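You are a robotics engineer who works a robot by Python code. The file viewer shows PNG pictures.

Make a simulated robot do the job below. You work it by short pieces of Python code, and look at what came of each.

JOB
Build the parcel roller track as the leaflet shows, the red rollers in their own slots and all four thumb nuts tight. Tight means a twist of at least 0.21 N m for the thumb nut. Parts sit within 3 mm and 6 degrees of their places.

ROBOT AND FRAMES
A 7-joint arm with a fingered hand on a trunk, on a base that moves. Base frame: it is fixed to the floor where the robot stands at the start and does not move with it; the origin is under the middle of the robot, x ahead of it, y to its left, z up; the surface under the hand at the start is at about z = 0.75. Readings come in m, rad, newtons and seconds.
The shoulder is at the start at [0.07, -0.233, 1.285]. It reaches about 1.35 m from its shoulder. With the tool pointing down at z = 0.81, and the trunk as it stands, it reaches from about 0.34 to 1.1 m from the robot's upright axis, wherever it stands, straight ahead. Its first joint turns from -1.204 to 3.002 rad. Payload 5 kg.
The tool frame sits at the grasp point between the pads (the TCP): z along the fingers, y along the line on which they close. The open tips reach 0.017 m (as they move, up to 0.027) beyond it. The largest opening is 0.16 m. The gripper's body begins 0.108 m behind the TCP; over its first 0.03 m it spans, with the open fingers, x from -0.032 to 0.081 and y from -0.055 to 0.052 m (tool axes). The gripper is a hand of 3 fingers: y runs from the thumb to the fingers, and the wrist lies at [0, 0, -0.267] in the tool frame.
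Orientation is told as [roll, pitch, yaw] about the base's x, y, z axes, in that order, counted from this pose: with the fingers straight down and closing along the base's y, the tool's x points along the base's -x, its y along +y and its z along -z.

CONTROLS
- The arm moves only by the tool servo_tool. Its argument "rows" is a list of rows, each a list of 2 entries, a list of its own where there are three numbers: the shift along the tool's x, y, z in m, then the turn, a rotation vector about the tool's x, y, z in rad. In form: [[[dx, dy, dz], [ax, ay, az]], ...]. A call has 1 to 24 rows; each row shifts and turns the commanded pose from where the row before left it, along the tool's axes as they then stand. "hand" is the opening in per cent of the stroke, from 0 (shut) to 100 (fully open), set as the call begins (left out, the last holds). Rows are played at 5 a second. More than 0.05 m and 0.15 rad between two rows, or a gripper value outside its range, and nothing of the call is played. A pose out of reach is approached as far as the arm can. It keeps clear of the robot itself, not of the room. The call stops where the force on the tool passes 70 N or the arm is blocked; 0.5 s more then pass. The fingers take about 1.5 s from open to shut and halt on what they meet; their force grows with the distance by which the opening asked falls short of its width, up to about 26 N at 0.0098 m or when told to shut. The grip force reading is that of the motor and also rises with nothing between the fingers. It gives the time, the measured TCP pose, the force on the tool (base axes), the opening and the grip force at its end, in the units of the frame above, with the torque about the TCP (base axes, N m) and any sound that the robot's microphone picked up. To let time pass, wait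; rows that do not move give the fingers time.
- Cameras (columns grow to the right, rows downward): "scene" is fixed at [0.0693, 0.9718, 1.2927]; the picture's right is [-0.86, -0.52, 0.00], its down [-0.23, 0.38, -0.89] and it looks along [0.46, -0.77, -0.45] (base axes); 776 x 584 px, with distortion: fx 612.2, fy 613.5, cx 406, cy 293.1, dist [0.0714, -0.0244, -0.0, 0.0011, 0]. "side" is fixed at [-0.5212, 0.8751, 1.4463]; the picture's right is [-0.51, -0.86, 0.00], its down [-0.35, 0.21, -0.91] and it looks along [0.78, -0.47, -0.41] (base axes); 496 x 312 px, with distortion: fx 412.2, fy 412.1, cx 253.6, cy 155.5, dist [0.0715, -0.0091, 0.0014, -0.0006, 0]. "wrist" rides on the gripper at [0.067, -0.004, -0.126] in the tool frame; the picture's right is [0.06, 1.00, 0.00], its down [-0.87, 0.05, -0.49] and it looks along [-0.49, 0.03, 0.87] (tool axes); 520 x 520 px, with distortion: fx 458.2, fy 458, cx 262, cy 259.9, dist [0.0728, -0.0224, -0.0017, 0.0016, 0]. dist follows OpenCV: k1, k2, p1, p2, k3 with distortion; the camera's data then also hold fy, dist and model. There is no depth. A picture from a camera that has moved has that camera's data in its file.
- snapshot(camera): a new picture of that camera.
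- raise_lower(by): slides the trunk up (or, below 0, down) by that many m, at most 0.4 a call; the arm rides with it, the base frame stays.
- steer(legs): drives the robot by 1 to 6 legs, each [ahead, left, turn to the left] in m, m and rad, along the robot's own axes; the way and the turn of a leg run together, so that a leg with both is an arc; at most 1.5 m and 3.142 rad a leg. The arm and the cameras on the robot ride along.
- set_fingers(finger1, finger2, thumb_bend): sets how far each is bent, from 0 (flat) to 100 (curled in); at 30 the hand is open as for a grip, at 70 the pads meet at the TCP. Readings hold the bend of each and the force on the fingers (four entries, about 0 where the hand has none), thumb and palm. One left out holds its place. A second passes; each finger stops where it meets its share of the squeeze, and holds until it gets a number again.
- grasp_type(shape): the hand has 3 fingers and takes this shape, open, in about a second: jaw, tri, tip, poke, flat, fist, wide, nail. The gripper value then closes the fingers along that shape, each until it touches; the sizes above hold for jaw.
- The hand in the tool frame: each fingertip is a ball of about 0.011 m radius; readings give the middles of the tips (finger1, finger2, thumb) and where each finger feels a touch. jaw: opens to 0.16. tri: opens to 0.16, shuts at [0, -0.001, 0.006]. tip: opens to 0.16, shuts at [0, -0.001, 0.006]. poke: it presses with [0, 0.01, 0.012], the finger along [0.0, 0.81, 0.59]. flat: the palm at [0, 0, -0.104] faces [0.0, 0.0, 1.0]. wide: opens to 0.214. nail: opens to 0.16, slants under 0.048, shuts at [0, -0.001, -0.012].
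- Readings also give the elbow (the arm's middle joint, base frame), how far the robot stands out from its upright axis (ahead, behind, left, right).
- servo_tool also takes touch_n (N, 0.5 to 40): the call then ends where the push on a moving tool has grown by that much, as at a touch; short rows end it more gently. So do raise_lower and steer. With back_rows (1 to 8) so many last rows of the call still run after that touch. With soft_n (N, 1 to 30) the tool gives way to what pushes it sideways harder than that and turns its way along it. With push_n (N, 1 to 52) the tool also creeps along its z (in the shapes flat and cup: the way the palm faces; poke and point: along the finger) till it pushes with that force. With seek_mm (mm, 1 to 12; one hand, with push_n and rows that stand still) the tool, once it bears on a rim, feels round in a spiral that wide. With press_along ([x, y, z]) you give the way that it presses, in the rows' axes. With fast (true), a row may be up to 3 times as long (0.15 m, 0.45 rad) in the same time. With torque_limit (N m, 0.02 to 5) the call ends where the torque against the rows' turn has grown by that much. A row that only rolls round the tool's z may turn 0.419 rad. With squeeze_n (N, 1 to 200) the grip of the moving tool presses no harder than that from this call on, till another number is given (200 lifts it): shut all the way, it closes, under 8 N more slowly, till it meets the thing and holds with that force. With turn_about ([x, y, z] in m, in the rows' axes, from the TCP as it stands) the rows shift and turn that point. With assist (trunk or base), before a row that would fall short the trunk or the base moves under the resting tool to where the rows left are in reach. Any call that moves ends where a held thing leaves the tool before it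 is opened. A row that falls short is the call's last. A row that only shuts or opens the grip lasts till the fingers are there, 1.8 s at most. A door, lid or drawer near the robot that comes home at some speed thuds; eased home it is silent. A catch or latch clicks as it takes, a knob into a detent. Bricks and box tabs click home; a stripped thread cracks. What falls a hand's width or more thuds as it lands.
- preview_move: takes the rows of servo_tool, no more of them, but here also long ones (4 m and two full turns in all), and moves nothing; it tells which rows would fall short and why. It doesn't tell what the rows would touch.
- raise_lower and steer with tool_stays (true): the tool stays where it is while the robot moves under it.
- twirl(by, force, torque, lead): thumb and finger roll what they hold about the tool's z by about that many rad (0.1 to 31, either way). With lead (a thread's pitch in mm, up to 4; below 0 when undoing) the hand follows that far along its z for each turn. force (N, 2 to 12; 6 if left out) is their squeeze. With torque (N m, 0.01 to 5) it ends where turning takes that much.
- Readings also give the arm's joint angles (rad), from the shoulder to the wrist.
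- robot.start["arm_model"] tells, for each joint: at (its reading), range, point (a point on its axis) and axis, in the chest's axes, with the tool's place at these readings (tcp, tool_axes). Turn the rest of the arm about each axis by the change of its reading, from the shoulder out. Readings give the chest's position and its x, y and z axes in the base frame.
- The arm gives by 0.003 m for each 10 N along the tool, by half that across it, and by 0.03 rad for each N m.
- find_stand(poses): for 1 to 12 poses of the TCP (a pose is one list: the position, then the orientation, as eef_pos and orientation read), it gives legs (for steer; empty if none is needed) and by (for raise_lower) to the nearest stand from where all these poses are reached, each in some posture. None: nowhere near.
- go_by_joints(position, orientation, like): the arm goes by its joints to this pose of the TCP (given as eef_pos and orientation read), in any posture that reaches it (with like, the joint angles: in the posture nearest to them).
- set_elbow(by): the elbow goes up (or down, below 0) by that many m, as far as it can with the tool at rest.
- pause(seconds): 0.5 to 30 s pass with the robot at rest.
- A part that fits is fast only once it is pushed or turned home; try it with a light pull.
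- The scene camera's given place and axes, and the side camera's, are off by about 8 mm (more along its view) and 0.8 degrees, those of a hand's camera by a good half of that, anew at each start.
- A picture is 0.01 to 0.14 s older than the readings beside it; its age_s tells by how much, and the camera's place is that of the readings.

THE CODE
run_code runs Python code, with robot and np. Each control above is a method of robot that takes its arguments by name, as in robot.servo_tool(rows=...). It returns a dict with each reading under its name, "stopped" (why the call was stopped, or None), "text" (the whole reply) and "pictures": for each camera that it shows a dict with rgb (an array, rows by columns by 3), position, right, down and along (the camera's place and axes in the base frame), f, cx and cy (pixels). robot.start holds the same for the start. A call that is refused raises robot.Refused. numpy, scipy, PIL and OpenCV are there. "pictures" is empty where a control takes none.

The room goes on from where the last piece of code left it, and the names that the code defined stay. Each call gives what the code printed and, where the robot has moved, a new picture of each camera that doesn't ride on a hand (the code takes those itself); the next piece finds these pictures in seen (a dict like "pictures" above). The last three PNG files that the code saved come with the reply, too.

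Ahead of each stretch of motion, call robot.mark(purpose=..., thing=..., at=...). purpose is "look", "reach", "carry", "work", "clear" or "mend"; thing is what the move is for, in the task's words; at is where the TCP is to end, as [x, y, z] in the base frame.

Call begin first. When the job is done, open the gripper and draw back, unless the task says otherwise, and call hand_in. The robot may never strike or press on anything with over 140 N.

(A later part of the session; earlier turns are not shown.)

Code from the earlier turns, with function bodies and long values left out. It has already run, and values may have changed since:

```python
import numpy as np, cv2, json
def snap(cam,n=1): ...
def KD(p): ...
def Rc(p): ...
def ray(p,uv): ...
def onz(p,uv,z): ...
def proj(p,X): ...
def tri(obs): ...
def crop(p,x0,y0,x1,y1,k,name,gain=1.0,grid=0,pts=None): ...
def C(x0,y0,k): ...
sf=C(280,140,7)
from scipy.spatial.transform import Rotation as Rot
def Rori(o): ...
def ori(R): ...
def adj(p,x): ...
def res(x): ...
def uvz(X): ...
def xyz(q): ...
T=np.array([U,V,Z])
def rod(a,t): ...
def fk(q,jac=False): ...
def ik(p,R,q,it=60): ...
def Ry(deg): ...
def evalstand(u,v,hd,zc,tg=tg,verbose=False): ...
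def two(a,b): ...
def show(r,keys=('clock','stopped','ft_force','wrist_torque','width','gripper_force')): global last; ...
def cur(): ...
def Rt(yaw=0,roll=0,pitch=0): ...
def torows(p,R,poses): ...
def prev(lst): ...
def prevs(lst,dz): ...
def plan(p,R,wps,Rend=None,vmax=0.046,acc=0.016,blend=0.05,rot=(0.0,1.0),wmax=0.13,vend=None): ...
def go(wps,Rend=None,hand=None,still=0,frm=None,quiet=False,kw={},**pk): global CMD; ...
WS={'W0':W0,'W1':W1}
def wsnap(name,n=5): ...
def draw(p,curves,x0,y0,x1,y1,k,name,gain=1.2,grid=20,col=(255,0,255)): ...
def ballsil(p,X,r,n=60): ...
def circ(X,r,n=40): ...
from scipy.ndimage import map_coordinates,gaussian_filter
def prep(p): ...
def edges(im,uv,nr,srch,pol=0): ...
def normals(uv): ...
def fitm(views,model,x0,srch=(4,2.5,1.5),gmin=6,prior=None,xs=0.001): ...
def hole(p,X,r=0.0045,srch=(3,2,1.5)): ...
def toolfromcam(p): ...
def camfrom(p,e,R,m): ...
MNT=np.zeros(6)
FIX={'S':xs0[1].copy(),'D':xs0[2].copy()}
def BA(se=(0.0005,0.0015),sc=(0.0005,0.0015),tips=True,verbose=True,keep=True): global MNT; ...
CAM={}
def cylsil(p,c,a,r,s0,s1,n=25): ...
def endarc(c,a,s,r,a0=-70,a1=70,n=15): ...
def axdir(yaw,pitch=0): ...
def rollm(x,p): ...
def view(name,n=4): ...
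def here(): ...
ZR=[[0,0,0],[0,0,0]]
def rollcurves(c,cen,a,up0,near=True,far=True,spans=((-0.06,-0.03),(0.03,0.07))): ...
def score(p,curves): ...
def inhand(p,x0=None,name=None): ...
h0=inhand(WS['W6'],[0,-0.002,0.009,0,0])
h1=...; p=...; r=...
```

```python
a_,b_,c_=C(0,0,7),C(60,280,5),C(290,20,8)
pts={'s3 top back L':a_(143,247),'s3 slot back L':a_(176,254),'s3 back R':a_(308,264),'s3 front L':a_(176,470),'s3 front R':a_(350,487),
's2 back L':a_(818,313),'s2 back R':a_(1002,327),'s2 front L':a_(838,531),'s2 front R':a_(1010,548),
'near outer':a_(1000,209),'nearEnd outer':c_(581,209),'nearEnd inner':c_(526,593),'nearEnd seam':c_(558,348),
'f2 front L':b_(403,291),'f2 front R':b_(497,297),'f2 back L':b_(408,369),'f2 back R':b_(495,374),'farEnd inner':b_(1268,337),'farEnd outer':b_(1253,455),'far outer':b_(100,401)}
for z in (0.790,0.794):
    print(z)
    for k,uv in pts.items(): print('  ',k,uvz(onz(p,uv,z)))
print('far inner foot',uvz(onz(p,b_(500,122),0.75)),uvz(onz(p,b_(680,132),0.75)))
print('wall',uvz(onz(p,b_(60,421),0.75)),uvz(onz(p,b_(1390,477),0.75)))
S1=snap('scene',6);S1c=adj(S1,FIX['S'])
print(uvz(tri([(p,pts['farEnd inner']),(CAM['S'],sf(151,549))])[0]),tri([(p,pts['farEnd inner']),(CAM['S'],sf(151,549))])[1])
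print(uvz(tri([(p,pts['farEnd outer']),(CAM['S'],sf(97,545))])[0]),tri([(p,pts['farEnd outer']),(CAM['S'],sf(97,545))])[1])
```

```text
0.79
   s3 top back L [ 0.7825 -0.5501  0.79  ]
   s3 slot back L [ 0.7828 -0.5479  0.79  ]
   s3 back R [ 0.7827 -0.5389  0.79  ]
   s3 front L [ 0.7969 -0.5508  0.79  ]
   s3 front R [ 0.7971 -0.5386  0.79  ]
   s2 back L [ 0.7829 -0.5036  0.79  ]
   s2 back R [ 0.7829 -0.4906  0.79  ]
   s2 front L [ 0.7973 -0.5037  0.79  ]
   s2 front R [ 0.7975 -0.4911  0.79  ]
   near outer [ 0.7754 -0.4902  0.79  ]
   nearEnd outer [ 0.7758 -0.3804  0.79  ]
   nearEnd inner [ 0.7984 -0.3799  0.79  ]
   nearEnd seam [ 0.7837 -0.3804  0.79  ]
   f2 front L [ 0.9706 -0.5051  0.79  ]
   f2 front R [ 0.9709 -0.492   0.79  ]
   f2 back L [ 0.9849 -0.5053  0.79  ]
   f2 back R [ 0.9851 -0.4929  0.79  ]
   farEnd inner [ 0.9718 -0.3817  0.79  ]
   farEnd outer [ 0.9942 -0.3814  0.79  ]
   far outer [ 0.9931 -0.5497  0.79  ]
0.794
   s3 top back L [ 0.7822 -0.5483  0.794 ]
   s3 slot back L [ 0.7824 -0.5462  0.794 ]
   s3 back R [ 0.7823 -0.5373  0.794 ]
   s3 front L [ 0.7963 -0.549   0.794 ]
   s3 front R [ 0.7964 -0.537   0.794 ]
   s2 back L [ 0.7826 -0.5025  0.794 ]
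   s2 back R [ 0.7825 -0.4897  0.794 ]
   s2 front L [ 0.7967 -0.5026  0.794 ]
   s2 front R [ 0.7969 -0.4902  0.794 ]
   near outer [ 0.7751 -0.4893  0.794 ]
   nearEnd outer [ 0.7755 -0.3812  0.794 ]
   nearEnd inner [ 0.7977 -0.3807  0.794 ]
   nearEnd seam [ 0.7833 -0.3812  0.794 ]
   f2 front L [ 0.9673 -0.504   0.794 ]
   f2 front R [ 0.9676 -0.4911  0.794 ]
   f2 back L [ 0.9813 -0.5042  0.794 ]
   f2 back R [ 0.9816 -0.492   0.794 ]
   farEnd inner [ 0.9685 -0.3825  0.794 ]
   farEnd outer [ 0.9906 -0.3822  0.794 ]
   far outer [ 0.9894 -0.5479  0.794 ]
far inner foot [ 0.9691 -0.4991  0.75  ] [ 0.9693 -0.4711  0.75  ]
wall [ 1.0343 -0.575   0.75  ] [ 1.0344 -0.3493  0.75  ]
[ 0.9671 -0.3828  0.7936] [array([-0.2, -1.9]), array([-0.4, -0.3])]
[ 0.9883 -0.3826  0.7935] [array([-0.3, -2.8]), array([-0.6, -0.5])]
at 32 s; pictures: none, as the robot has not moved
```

```python
FR=dict(u=0.8828,v=-0.4503,yaw=np.radians(-0.42),z=0.7925,pitch=0.047)
def F2T(a,b,z,F=None):
    """a: across from the centre line (away from the robot), b: to the left of slot 1, z: above the rails' top"""
    F=F or FR;c,s=np.cos(F['yaw']),np.sin(F['yaw']);return np.array([F['u']+a*c-b*s,F['v']+a*s+b*c,F['z']+z])
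def seg(A,B,n=12,F=None): return xyz(np.linspace(F2T(*A,F=F),F2T(*B,F=F),n))
def framecurves(F=None):
    o=[]
    for sg in(-1,1):
        o+=[seg((sg*0.086,0.069,0),(sg*0.086,-0.41,0),60,F),seg((sg*0.108,0.069,0),(sg*0.108,-0.41,0),60,F),seg((sg*0.086,0.069,0),(sg*0.108,0.069,0),6,F)]
        for i in range(8):
            b=-i*(F or FR)['pitch']
            o+=[seg((sg*0.087,b+d,0),(sg*0.0995,b+d,0),5,F) for d in(-0.0063,0.0063)]+[seg((sg*0.1002,b-0.005,0),(sg*0.1002,b+0.005,0),5,F)]
    return o
def vis(p,cs):
    o=[]
    for c in cs:
        cc=(np.array(c)-p['position'])@Rc(p).T;m=(cc[:,2]>0.02)&(np.abs(cc[:,0])<0.8*cc[:,2])&(np.abs(cc[:,1])<0.8*cc[:,2])
        if m.sum()>1:o.append(proj(p,np.array(c)[m]))
    return o
def slotpose(i,h,dz=0):
    c=F2T(0,-(i-1)*FR['pitch'],-0.006+dz);R=Rt(np.degrees(FR['yaw']-h[3]*10))
    return c-uvz(R@h[:3]),R
t,R=slotpose(1,h1,0.022);print(t)
r=go([(t[0],t[1],0.90),t],R,acc=0.012,blend=0.025,rot=(0,0.6))
p=view('F2');h1=inhand(WS['F2'],h1);draw(p,vis(p,framecurves()),0,0,520,520,2,'a.png',1.4)
```

```text
[ 0.884  -0.4478  0.8183]
uvz [ 0.8841 -0.4451  0.8159] rpy(table) [ 0.17 -0.17 -0.82] clock=34.0 stopped=None ft_force=[0.5, 0.2, -2.4] wrist_torque=[-0.04, 0.0, 0.01] width=0.0253 gripper_force=12.3
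  rows 7 err mm [ 0.   2.7 -2.4] deg [ 0.17 -0.17 -0.18] q [1.555, 1.463, -2.162, 1.682, -0.962, -0.072, 0.906] 
F2 tool [ 0.8841 -0.4449  0.8159] [ 0.14 -0.11 -0.88] cam-eef [-0.   0.6  0.1]
in hand: centre mm [ 1.8 -2.5  9.7] yaw/pitch deg [ 0.26 -0.99] fit 0.15 1.0
at 34 s; pictures: scene, side, a.png
```

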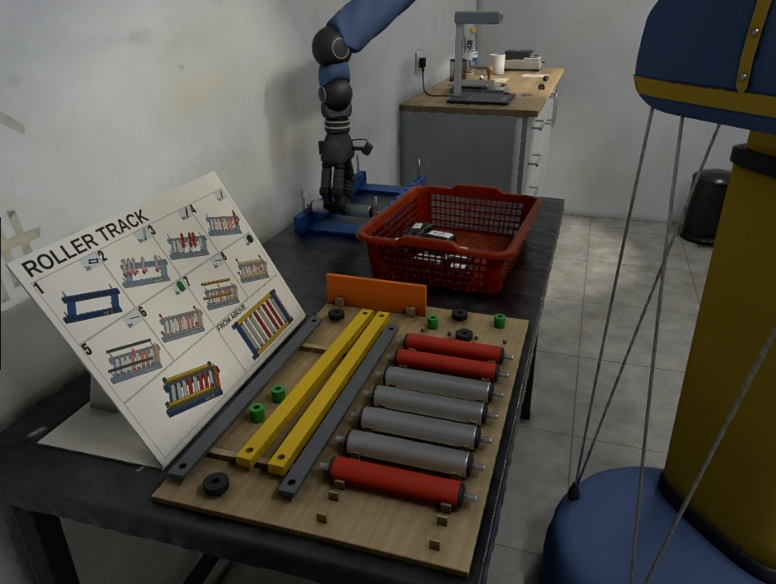

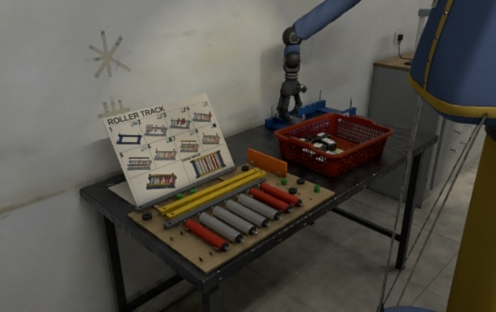

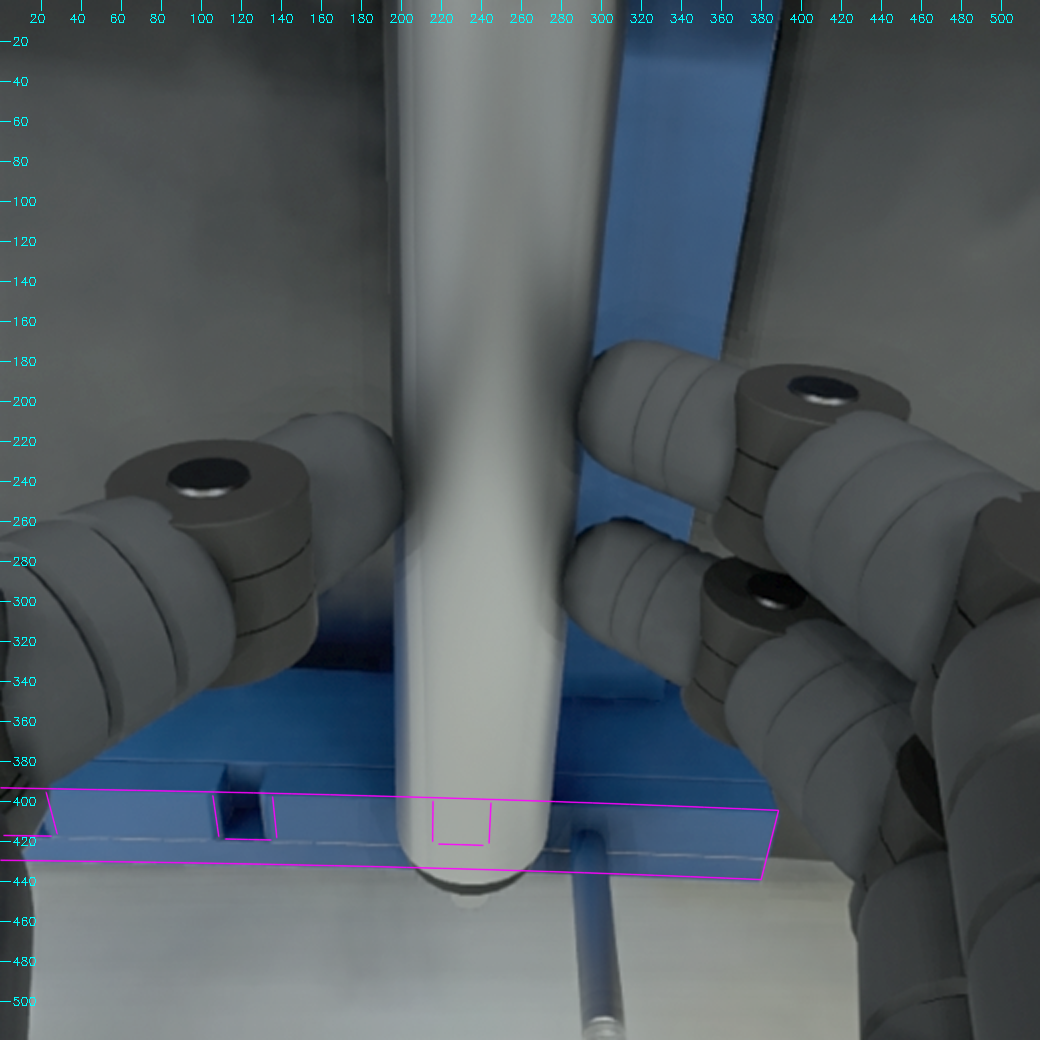

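```python
CE=WS['F2']['tool']     # estimate of the commanded pose
def meanpose(a,b,w=0.5): return a[0]*(1-w)+b[0]*w,Rot.from_matrix([a[1],b[1]]).mean(weights=[1-w,w]).as_matrix()
BEST=WS['F2']['tool']
def play(poses,frm,hand=None,still=0,**kw):
    """plays poses planned from frm; keeps CE and BEST"""
    global CE,BEST
    rows=torows(*frm,poses)+[ZR]*still;allrows=list(rows);a=dict(kw);ex=[]
    if hand is not None:a['hand']=hand
    while rows:
        n=len(rows) if len(rows)<=24 else min(24,len(rows)-3)
        r=robot.servo_tool(rows=rows[:n],**a);rows=rows[n:];a.pop('hand',None)
        ex+=[l for l in r['text'].split('\n') if l.split(':')[0] not in r]
        if r['stopped'] or any('reach' in l for l in ex):break
    show(r);BEST=cur()
    if r['stopped'] or 'push_n' in kw or 'soft_n' in kw or any('reach' in l for l in ex): CE=cur()
    else:
        p,R=CE
        for d,w in allrows:p=p+R@np.array(d);R=R@Rot.from_rotvec(w).as_matrix()
        CE=meanpose((p,R),cur(),0.35 if np.linalg.norm(p-CE[0])<0.3 else 0.6)
    if poses: print('  rows',len(allrows),'err mm',np.round(1000*uvz(np.array(r['eef_pos'])-poses[-1][0]),1),'deg',np.round(np.degrees(T@Rot.from_matrix(Rori(r['orientation'])@poses[-1][1].T).as_rotvec()),2),'q',r['joint angles'])
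    print('  fingers',r['finger forces'],[l for l in ex if not l.startswith('stopped')] or '')
    return r
def go(wps,Rend=None,hand=None,still=0,fine=None,kw={},**pk):
    if fine is None: fine=np.linalg.norm(xyz(wps[-1])-BEST[0])<0.045
    frm=BEST if fine else CE
    return play(plan(*frm,[xyz(w) for w in wps],Rend,**pk),frm,hand,still,**kw)
def grip(hand,**kw):
    global BEST
    b=BEST;r=play([],CE,hand,1,**kw);print('  tips',r['fingertips']);return r
_view=view
def view(name,n=4):
    global BEST
    c=_view(name,n);BEST=WS[name]['tool'];return c
t,R=slotpose(1,h1,0);print(t)
r=go([t+[0,0,0.012],t+[0,0,-0.003]],R,acc=0.005,blend=0.004,rot=(0,0.4),kw=dict(touch_n=3))
p=view('F3');h2=inhand(WS['F3'],h1);draw(p,vis(p,framecurves()),0,0,520,520,2,'a.png',1.4)
e,R=BEST;print('roller axis at',uvz(e+R@h2[:3]))
```

```text
[ 0.8846 -0.4478  0.7962]
uvz [ 0.8844 -0.4472  0.8121] rpy(table) [ 0.17 -0.17 -0.82] clock=35.2 stopped=stopped in row 3: the force on the tool changed by as much as was asked; the commanded pose now lies on the row's line, as far along as the tool got ft_force=[-0.9, -0.9, -2.5] wrist_torque=[-0.01, 0.04, 0.02] width=0.0248 gripper_force=11.5
  rows 5 err mm [-0.2  0.6 18.9] deg [ 0.17 -0.17 -0.14] q [1.546, 1.461, -2.159, 1.677, -0.956, -0.07, 0.901]
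  fingers [5.0, 4.4, 0.1, 0.0, 9.0, 0.0] 
F3 tool [ 0.8838 -0.4471  0.8126] [ 0.18 -0.08 -0.81] cam-eef [-1.2  0.2  1. ]
in hand: centre mm [ 2.1 -2.5 10.7] yaw/pitch deg [ 0.29 -0.85] fit 0.16 1.0
roller axis at [ 0.8816 -0.4495  0.8019]
at 35 s; pictures: scene, side, a.png
```

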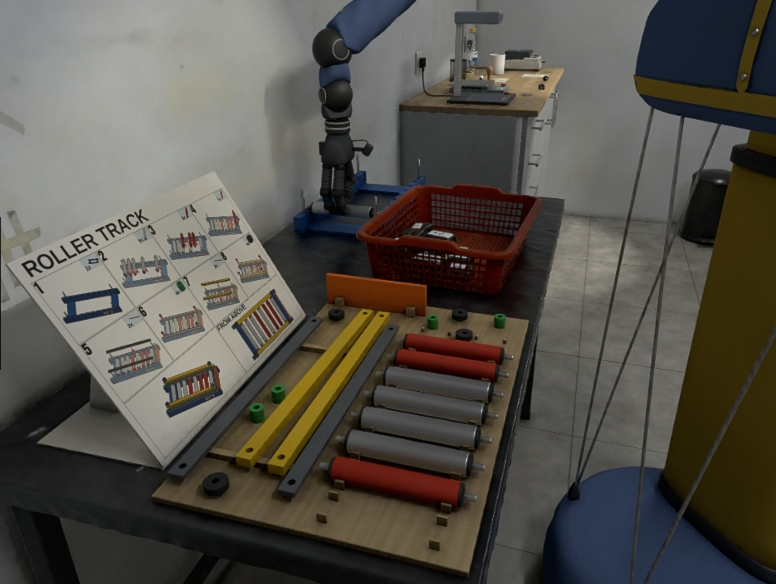

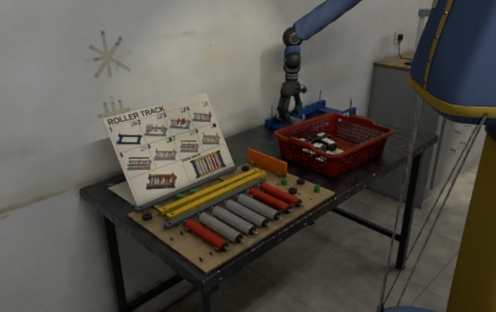

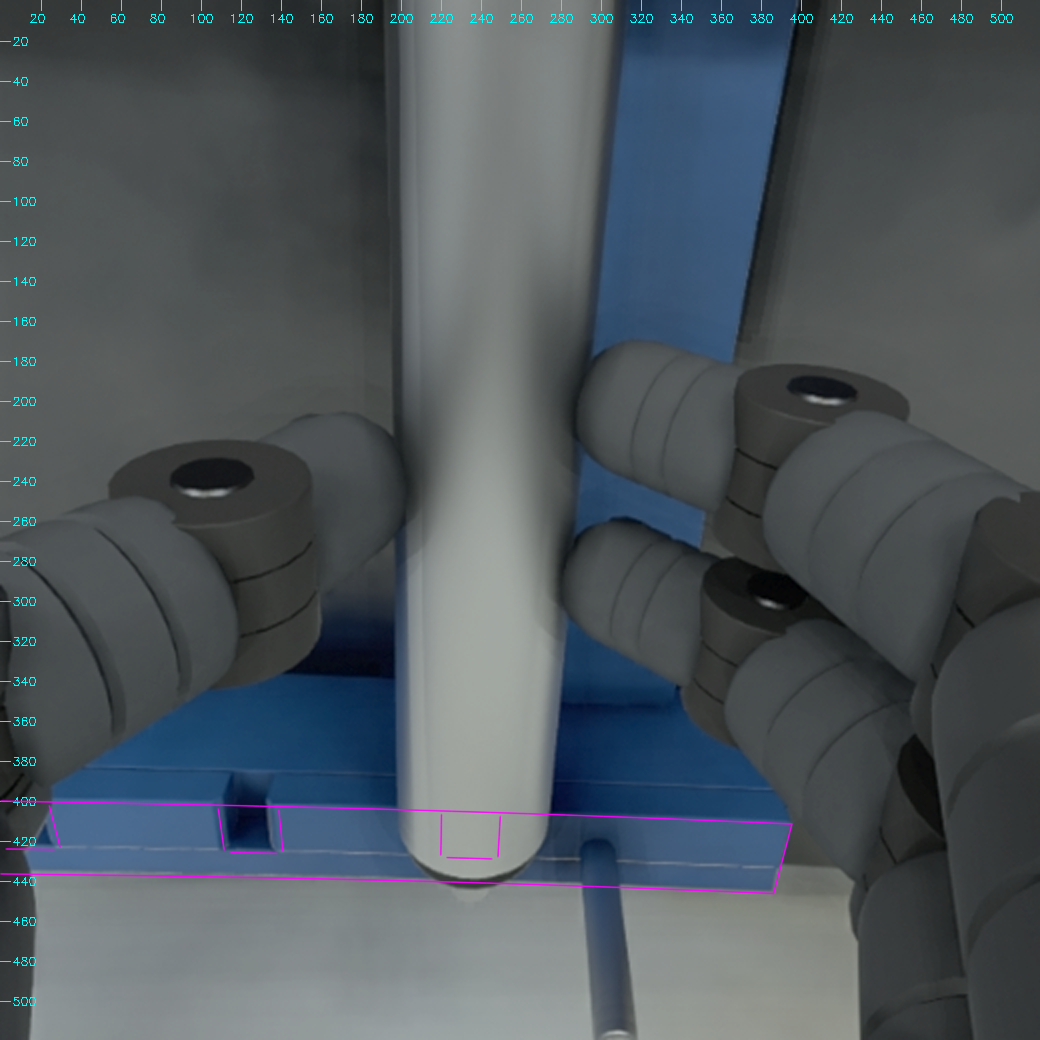

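```python
t,R=slotpose(1,h2,0);print(t)
r=go([t+[0,0,-0.003]],R,acc=0.006,kw=dict(touch_n=6))
p=view('F4');h3=inhand(WS['F4'],h2);draw(p,vis(p,framecurves()),0,0,520,520,2,'a.png',1.4)
e,R=BEST;print('roller axis at',uvz(e+R@h3[:3]))
```

```text
[ 0.885  -0.4478  0.7972]
uvz [ 0.8844 -0.4491  0.8059] rpy(table) [-0.06  0.57 -0.53] clock=36.4 stopped=stopped in row 3: the force on the tool changed by as much as was asked; the commanded pose now lies on the row's line, as far along as the tool got ft_force=[-2.0, -2.1, 0.7] wrist_torque=[-0.05, 0.0, -0.04] width=0.0236 gripper_force=12.1
  rows 4 err mm [-0.6 -1.2 11.7] deg [-0.05  0.57  0.18] q [1.529, 1.45, -2.157, 1.662, -0.949, -0.058, 0.89]
  fingers [4.9, 5.1, 0.0, 0.0, 11.2, 0.0] 
F4 tool [ 0.8843 -0.4489  0.806 ] [-0.06  0.59 -0.51] cam-eef [-0.2  0.2  0.2]
in hand: centre mm [ 2.  -3.  11.4] yaw/pitch deg [ 0.09 -3.95] fit 0.17 1.0
roller axis at [ 0.8822 -0.452   0.7947]
at 36 s; pictures: scene, side, a.png
```

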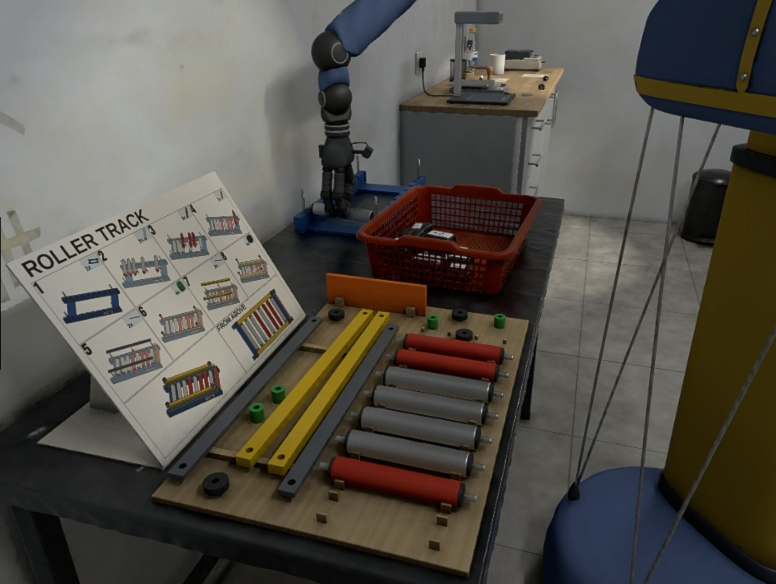

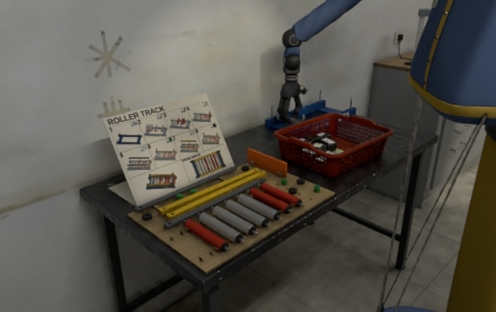

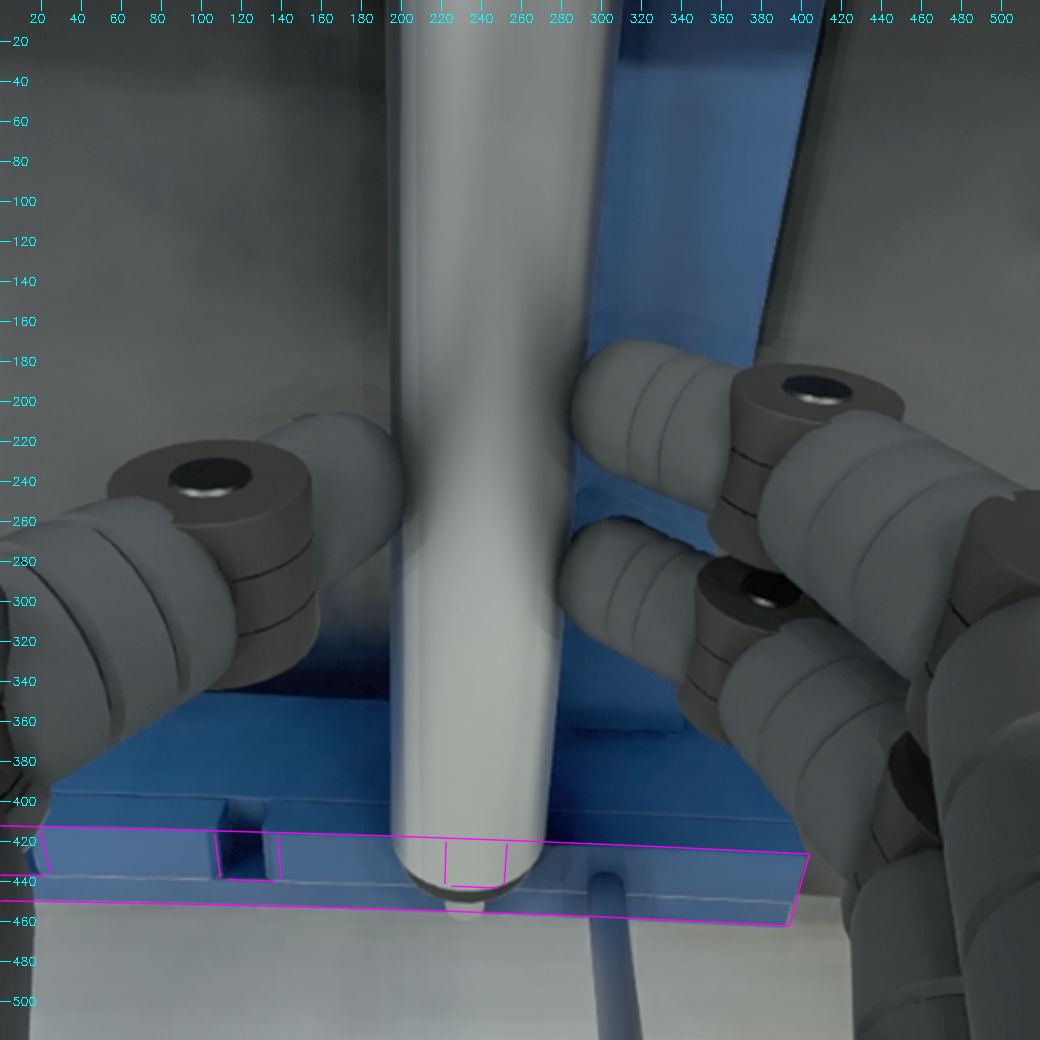

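```python
b=uvz(BEST[0])
r=go([b+[-0.0028,0,0],b+[-0.0028,0,-0.011]],Rt(-0.55),acc=0.003,blend=0.001,kw=dict(touch_n=6))
p=view('F5');h3=inhand(WS['F5'],h3);draw(p,vis(p,framecurves()),0,0,520,520,2,'a.png',1.4)
e,R=BEST;print('roller axis at',uvz(e+R@h3[:3]))
```

```text
uvz [ 0.8845 -0.4491  0.8067] rpy(table) [-0.17 -0.06 -0.48] clock=37.6 stopped=stopped in row 3: the force on the tool changed by as much as was asked; the commanded pose now lies on the row's line, as far along as the tool got ft_force=[-0.1, -0.2, -1.1] wrist_torque=[0.03, 0.0, 0.0] width=0.0236 gripper_force=12.4
  rows 4 err mm [ 3.  -0.1 11.7] deg [-0.17 -0.06  0.07] q [1.525, 1.452, -2.152, 1.67, -0.949, -0.075, 0.897]
  fingers [5.1, 5.0, 0.1, 0.0, 9.8, 0.0] 
F5 tool [ 0.8838 -0.4486  0.8065] [-0.25 -0.05 -0.41] cam-eef [-1.4  0.9 -0.5]
in hand: centre mm [ 1.8 -3.  11.8] yaw/pitch deg [ 0.22 -3.34] fit 0.16 1.0
roller axis at [ 0.882  -0.4517  0.7947]
at 38 s; pictures: scene, side, a.png
```

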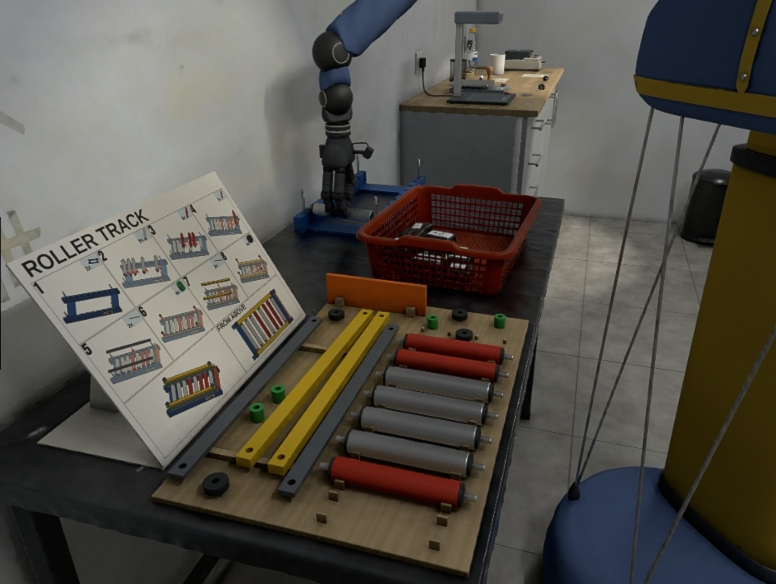

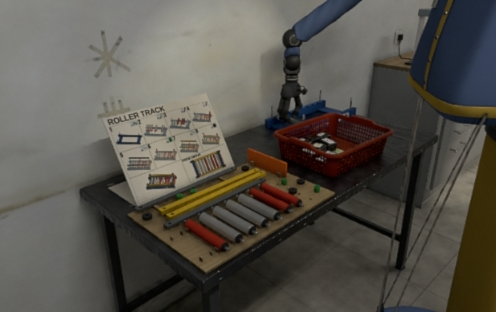

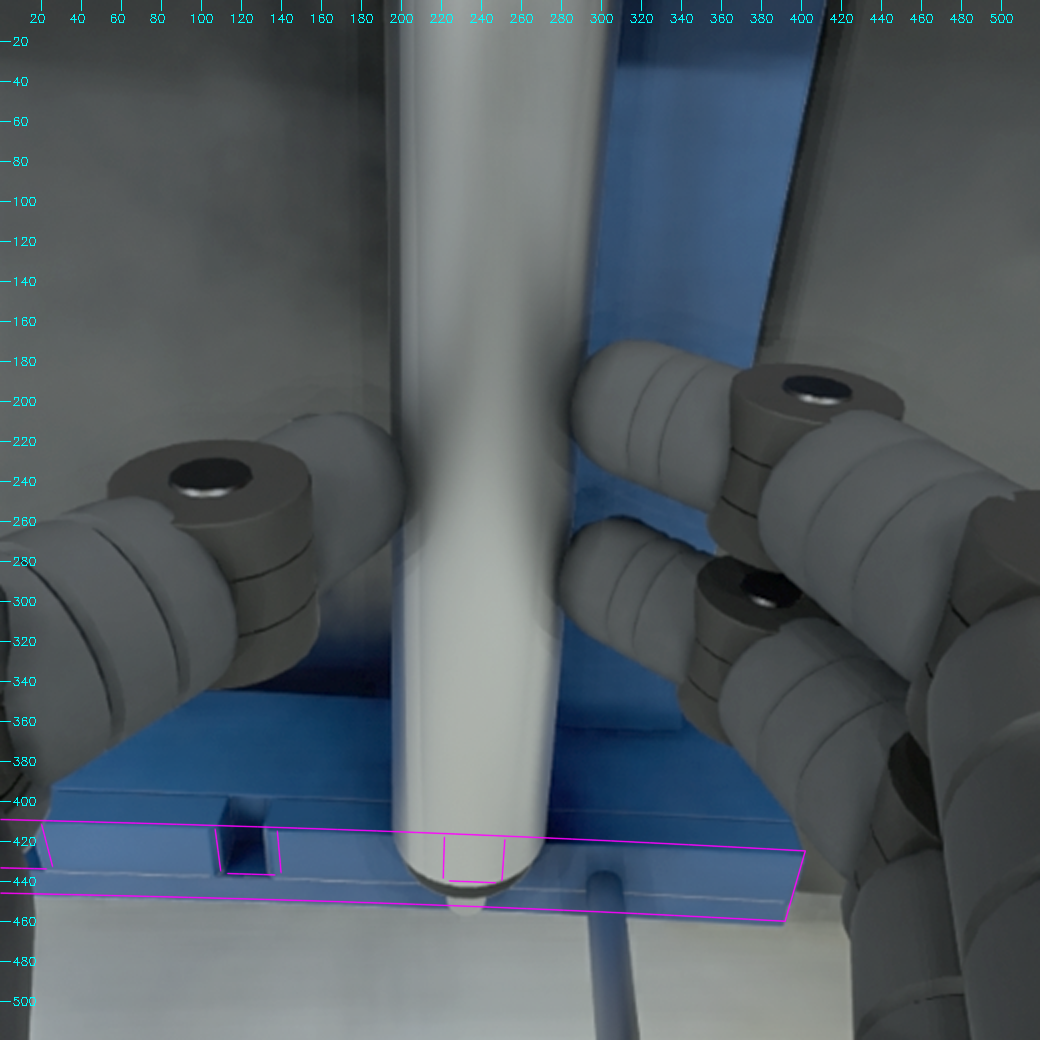

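```python
S2=snap('scene',10);S2c=adj(S2,FIX['S']);e,R=BEST
a=R@np.array([-1,h3[3]*10,h3[4]*10]);a/=np.linalg.norm(a);cen=e+R@h3[:3]
cs=cylsil(S2c,cen,a,0.015,-0.077,0.077)+cylsil(S2c,cen,a,0.004,0.081,0.097)+cylsil(S2c,cen,a,0.004,-0.097,-0.081)
draw(S2c,vis(S2c,cs+framecurves()),285,175,395,245,12,'a.png',1.6,10)
crop(S2c,285,175,395,245,12,'b.png',1.6,10)
crop(p,170,380,350,480,7,'c.png',1.2,10)
```

```text
at 38 s; pictures: a.png, b.png, c.png
```

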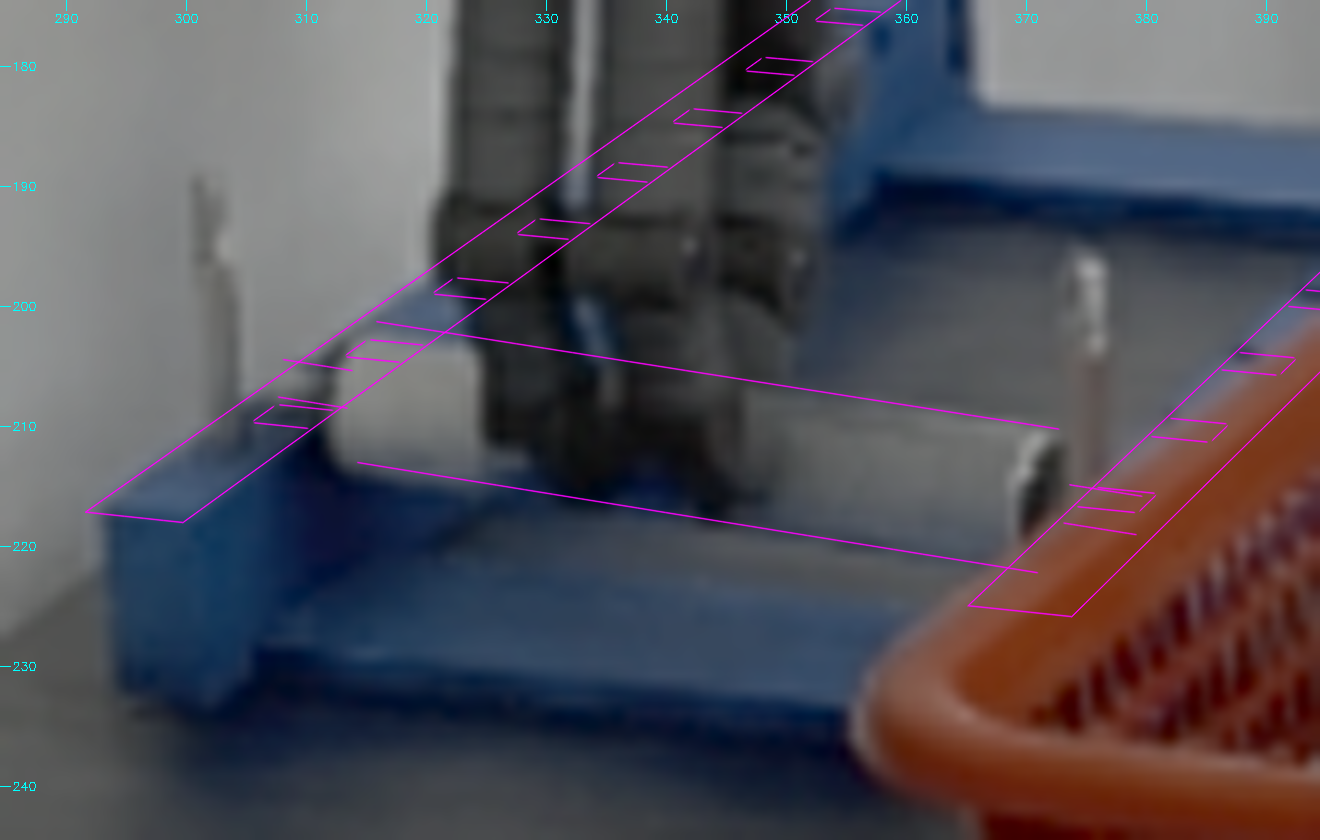

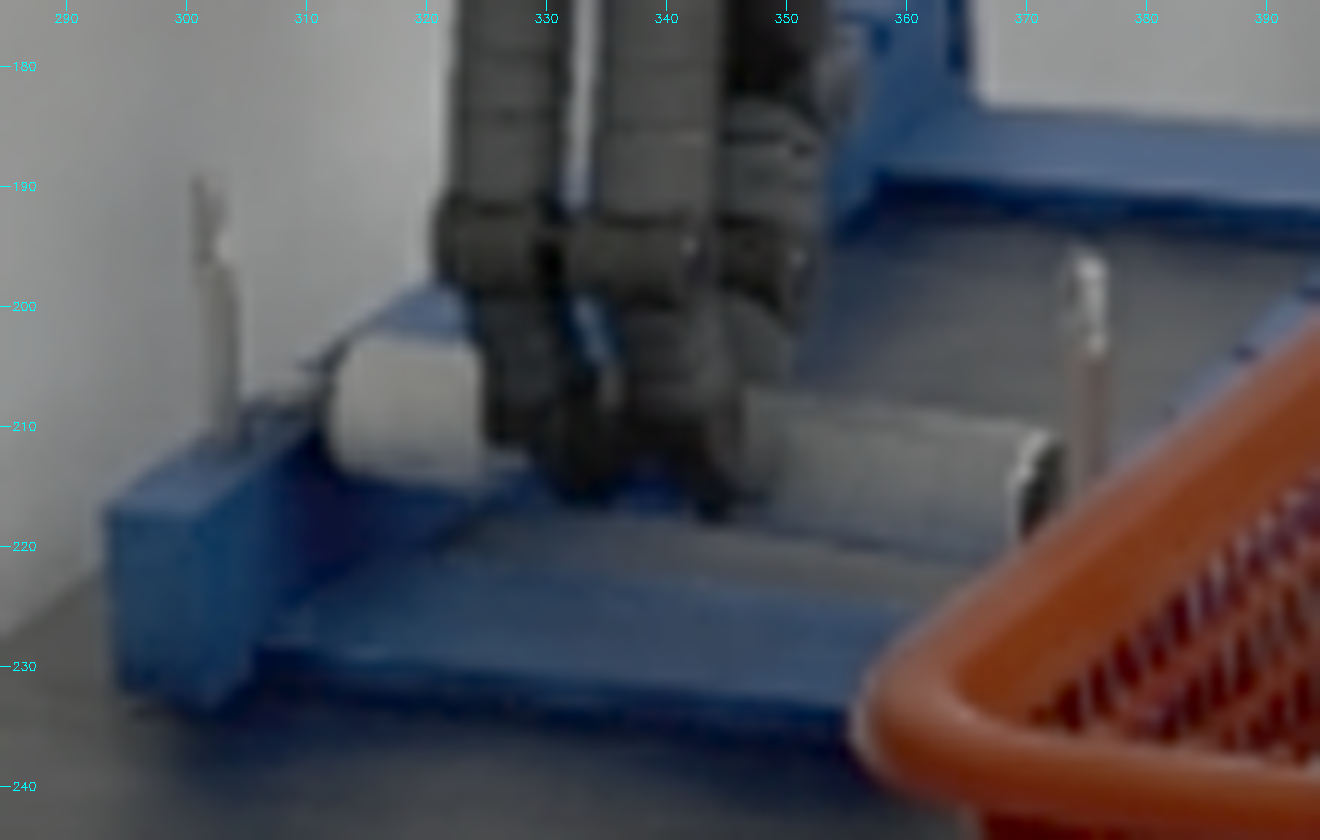

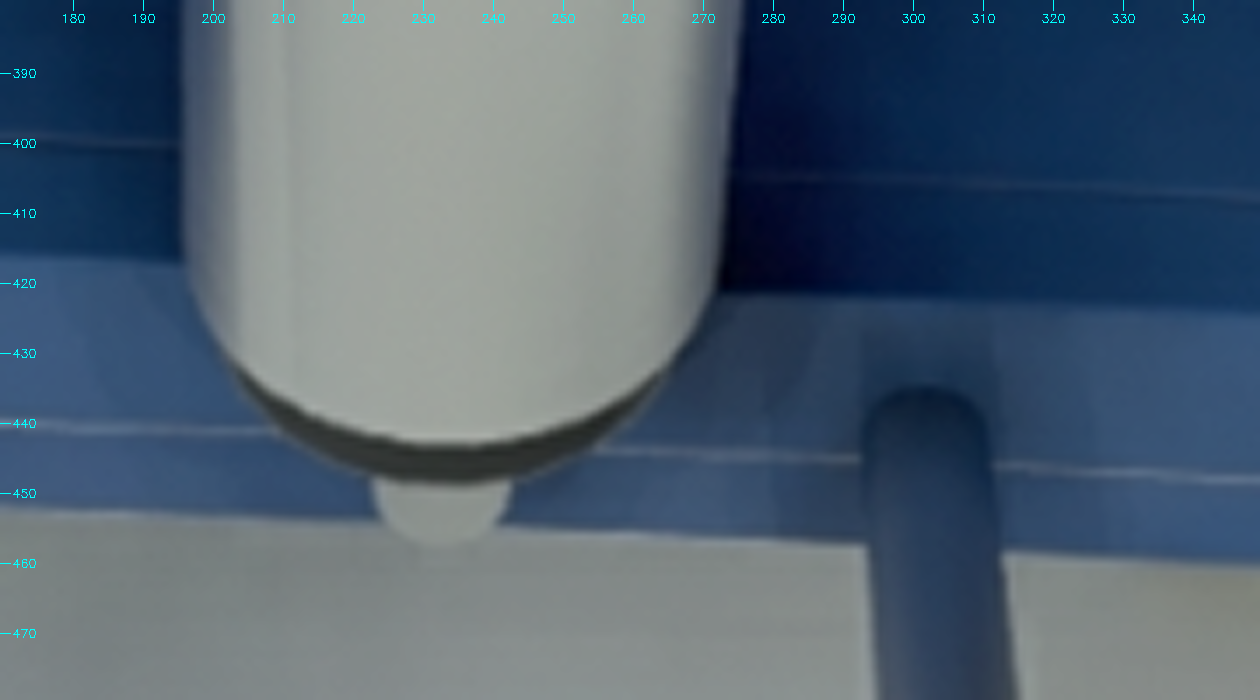

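```python
b=uvz(BEST[0])
r=go([b+[-0.0032,0,0.0003]],Rt(-0.5),acc=0.003)
p=view('F6');h3=inhand(WS['F6'],h3);draw(p,vis(p,framecurves()),0,260,520,520,2.5,'a.png',1.4)
e,R=BEST;print('roller axis at',uvz(e+R@h3[:3]))
```

```text
uvz [ 0.8808 -0.4478  0.8055] rpy(table) [ 0.17  0.34 -0.42] clock=38.5 stopped=None ft_force=[-0.1, 0.2, -2.2] wrist_torque=[-0.03, 0.05, -0.01] width=0.0238 gripper_force=11.8
  rows 2 err mm [ 0.2  0.8 -1.3] deg [0.17 0.34 0.08] q [1.522, 1.457, -2.152, 1.676, -0.944, -0.07, 0.894]
  fingers [5.2, 4.6, 0.0, 0.0, 9.5, 0.0] 
F6 tool [ 0.88   -0.4476  0.8051] [ 0.14  0.25 -0.43] cam-eef [-1.7  0.4 -0.8]
in hand: centre mm [ 1.9 -3.  11.7] yaw/pitch deg [ 0.42 -2.97] fit 0.14 1.0
roller axis at [ 0.878  -0.4506  0.7934]
at 38 s; pictures: scene, side, a.png
```

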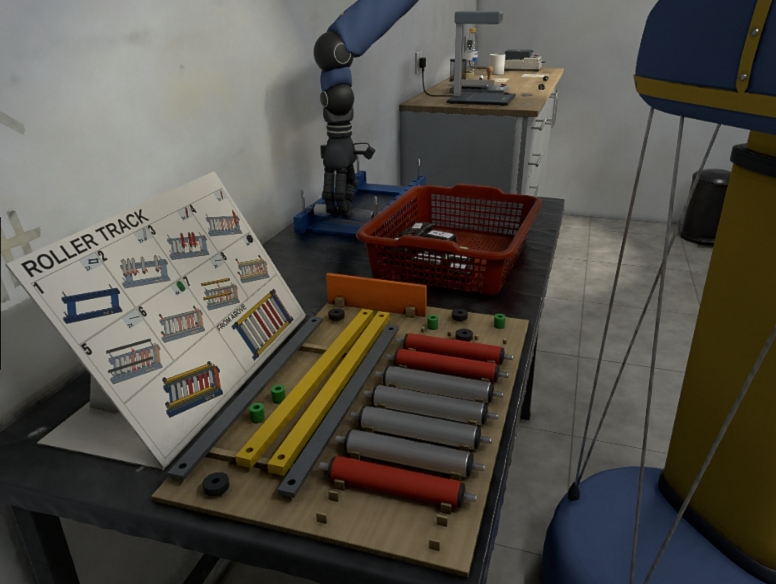

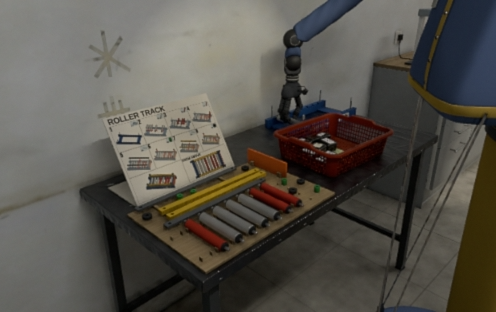

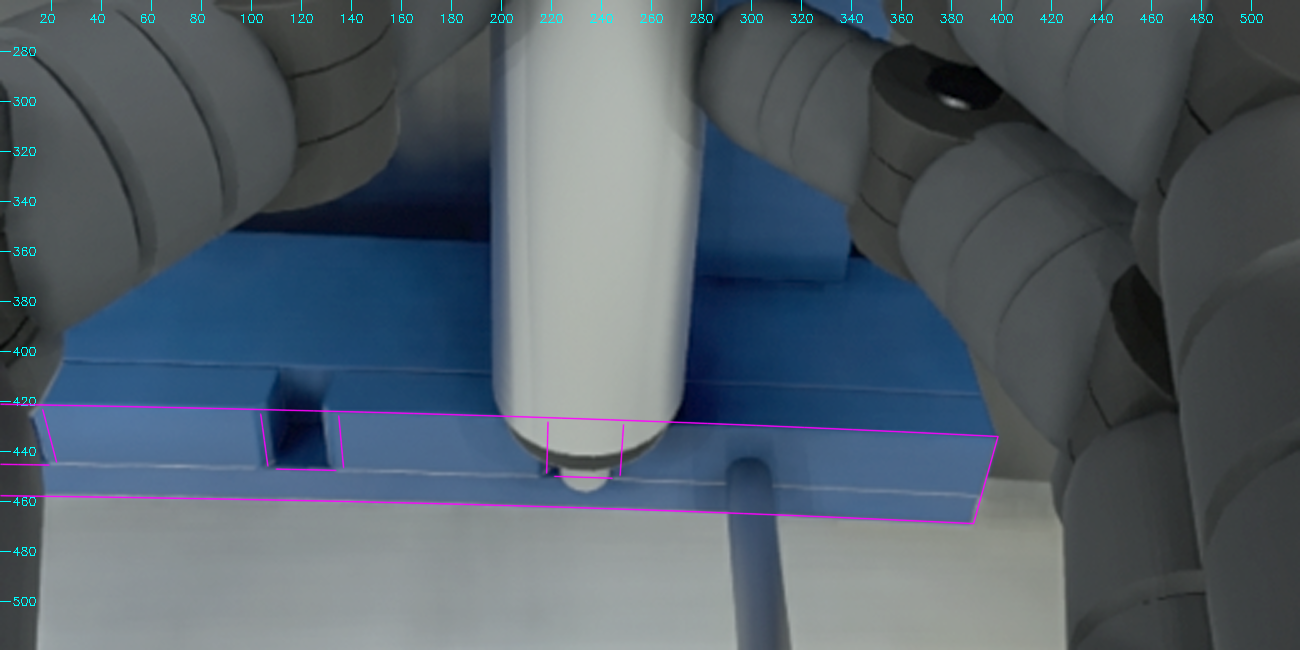

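```python
b=uvz(BEST[0])
r=go([b+[0.0003,-0.0008,-0.007]],Rt(-0.6),acc=0.003,kw=dict(touch_n=6))
p=view('F7');h3=inhand(WS['F7'],h3);draw(p,vis(p,framecurves()),0,260,520,520,2.5,'a.png',1.4)
e,R=BEST;print('roller axis at',uvz(e+R@h3[:3]))
```

```text
uvz [ 0.8803 -0.4476  0.8029] rpy(table) [ 0.34 -0.06 -0.88] clock=39.8 stopped=stopped in row 3: the force on the tool changed by as much as was asked; the commanded pose now lies on the row's line, as far along as the tool got ft_force=[1.4, 1.1, -0.6] wrist_torque=[0.0, -0.01, 0.01] width=0.0243 gripper_force=12.0
  rows 3 err mm [0.1 0.8 4.8] deg [ 0.34 -0.06 -0.28] q [1.511, 1.457, -2.149, 1.674, -0.932, -0.072, 0.901]
  fingers [5.6, 4.8, 0.0, 0.0, 9.9, 0.0] 
F7 tool [ 0.8803 -0.4474  0.8024] [ 0.36 -0.05 -0.84] cam-eef [-0.1  0.4 -1. ]
in hand: centre mm [ 2.1 -3.5 11.8] yaw/pitch deg [ 0.32 -0.77] fit 0.11 1.0
roller axis at [ 0.8782 -0.4508  0.7905]
at 40 s; pictures: scene, side, a.png
```

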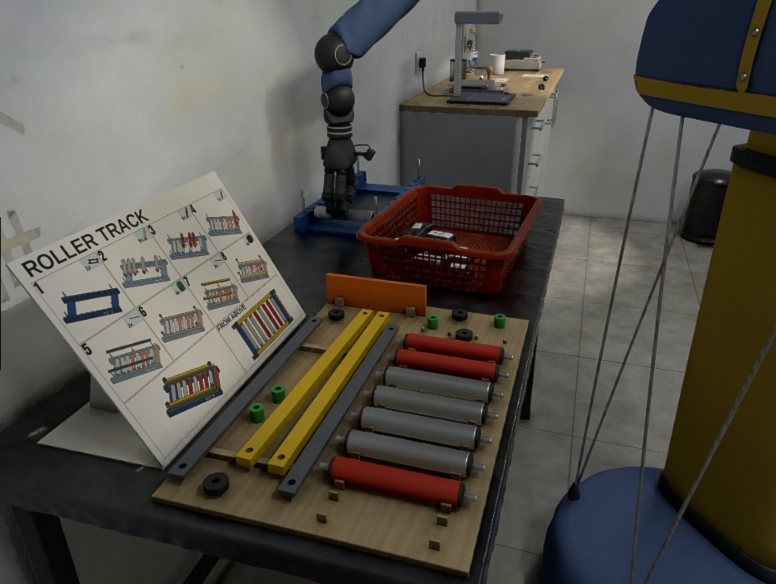

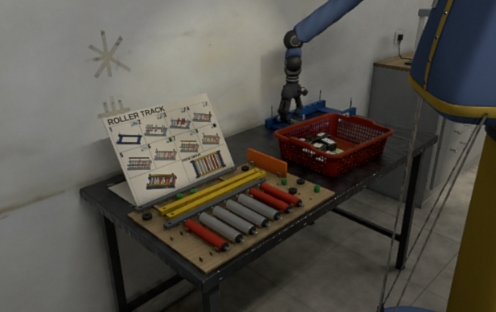

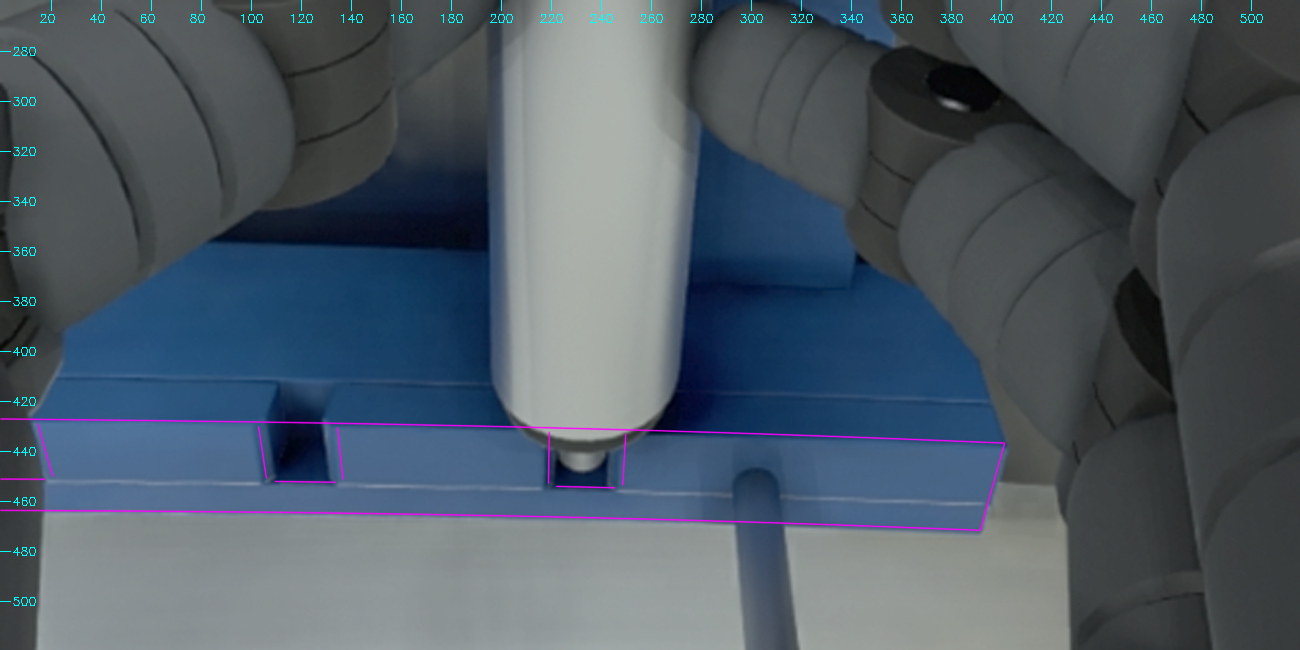

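```python
robot.mark(purpose='clear',thing='grey roller',at=list(xyz((0.81,-0.45,0.95))))
r=grip(30)
b=uvz(BEST[0])
r=go([b+[0,0,0.075],(0.81,-0.45,0.95)],Rt(0),blend=0.04)
p=view('F8',6);crop(p,0,0,520,520,2,'a.png',1.3,20)
```

```text
uvz [ 0.8801 -0.4478  0.8029] rpy(table) [-0.06 -0.11 -0.94] clock=41.0 stopped=None ft_force=[0.6, 0.6, -0.6] wrist_torque=[0.0, 0.02, 0.01] width=0.0479 gripper_force=0.1
  fingers [0.0, 0.0, 0.1, 0.0, 0.1, 0.0] 
  tips [[0.0146, 0.0333, 0.0061], [-0.0153, 0.0342, 0.0066], [0.0001, -0.0358, 0.0057]]
uvz [ 0.8093 -0.4502  0.948 ] rpy(table) [ 0.   -0.23 -0.02] clock=42.9 stopped=None ft_force=[-0.6, 0.5, -0.6] wrist_torque=[0.01, -0.02, -0.01] width=0.0484 gripper_force=0.1
  rows 7 err mm [-0.7 -0.2 -2. ] deg [-0.   -0.23 -0.02] q [1.628, 1.665, -1.929, 1.976, -1.293, -0.133, 0.981]
  fingers [0.0, 0.0, 0.0, 0.1, 0.0, 0.0] 
F8 tool [ 0.8084 -0.4503  0.9485] [-0.06 -0.18  0.05] cam-eef [-1.7 -0.1  1. ]
at 43 s; pictures: scene, side, a.png
```

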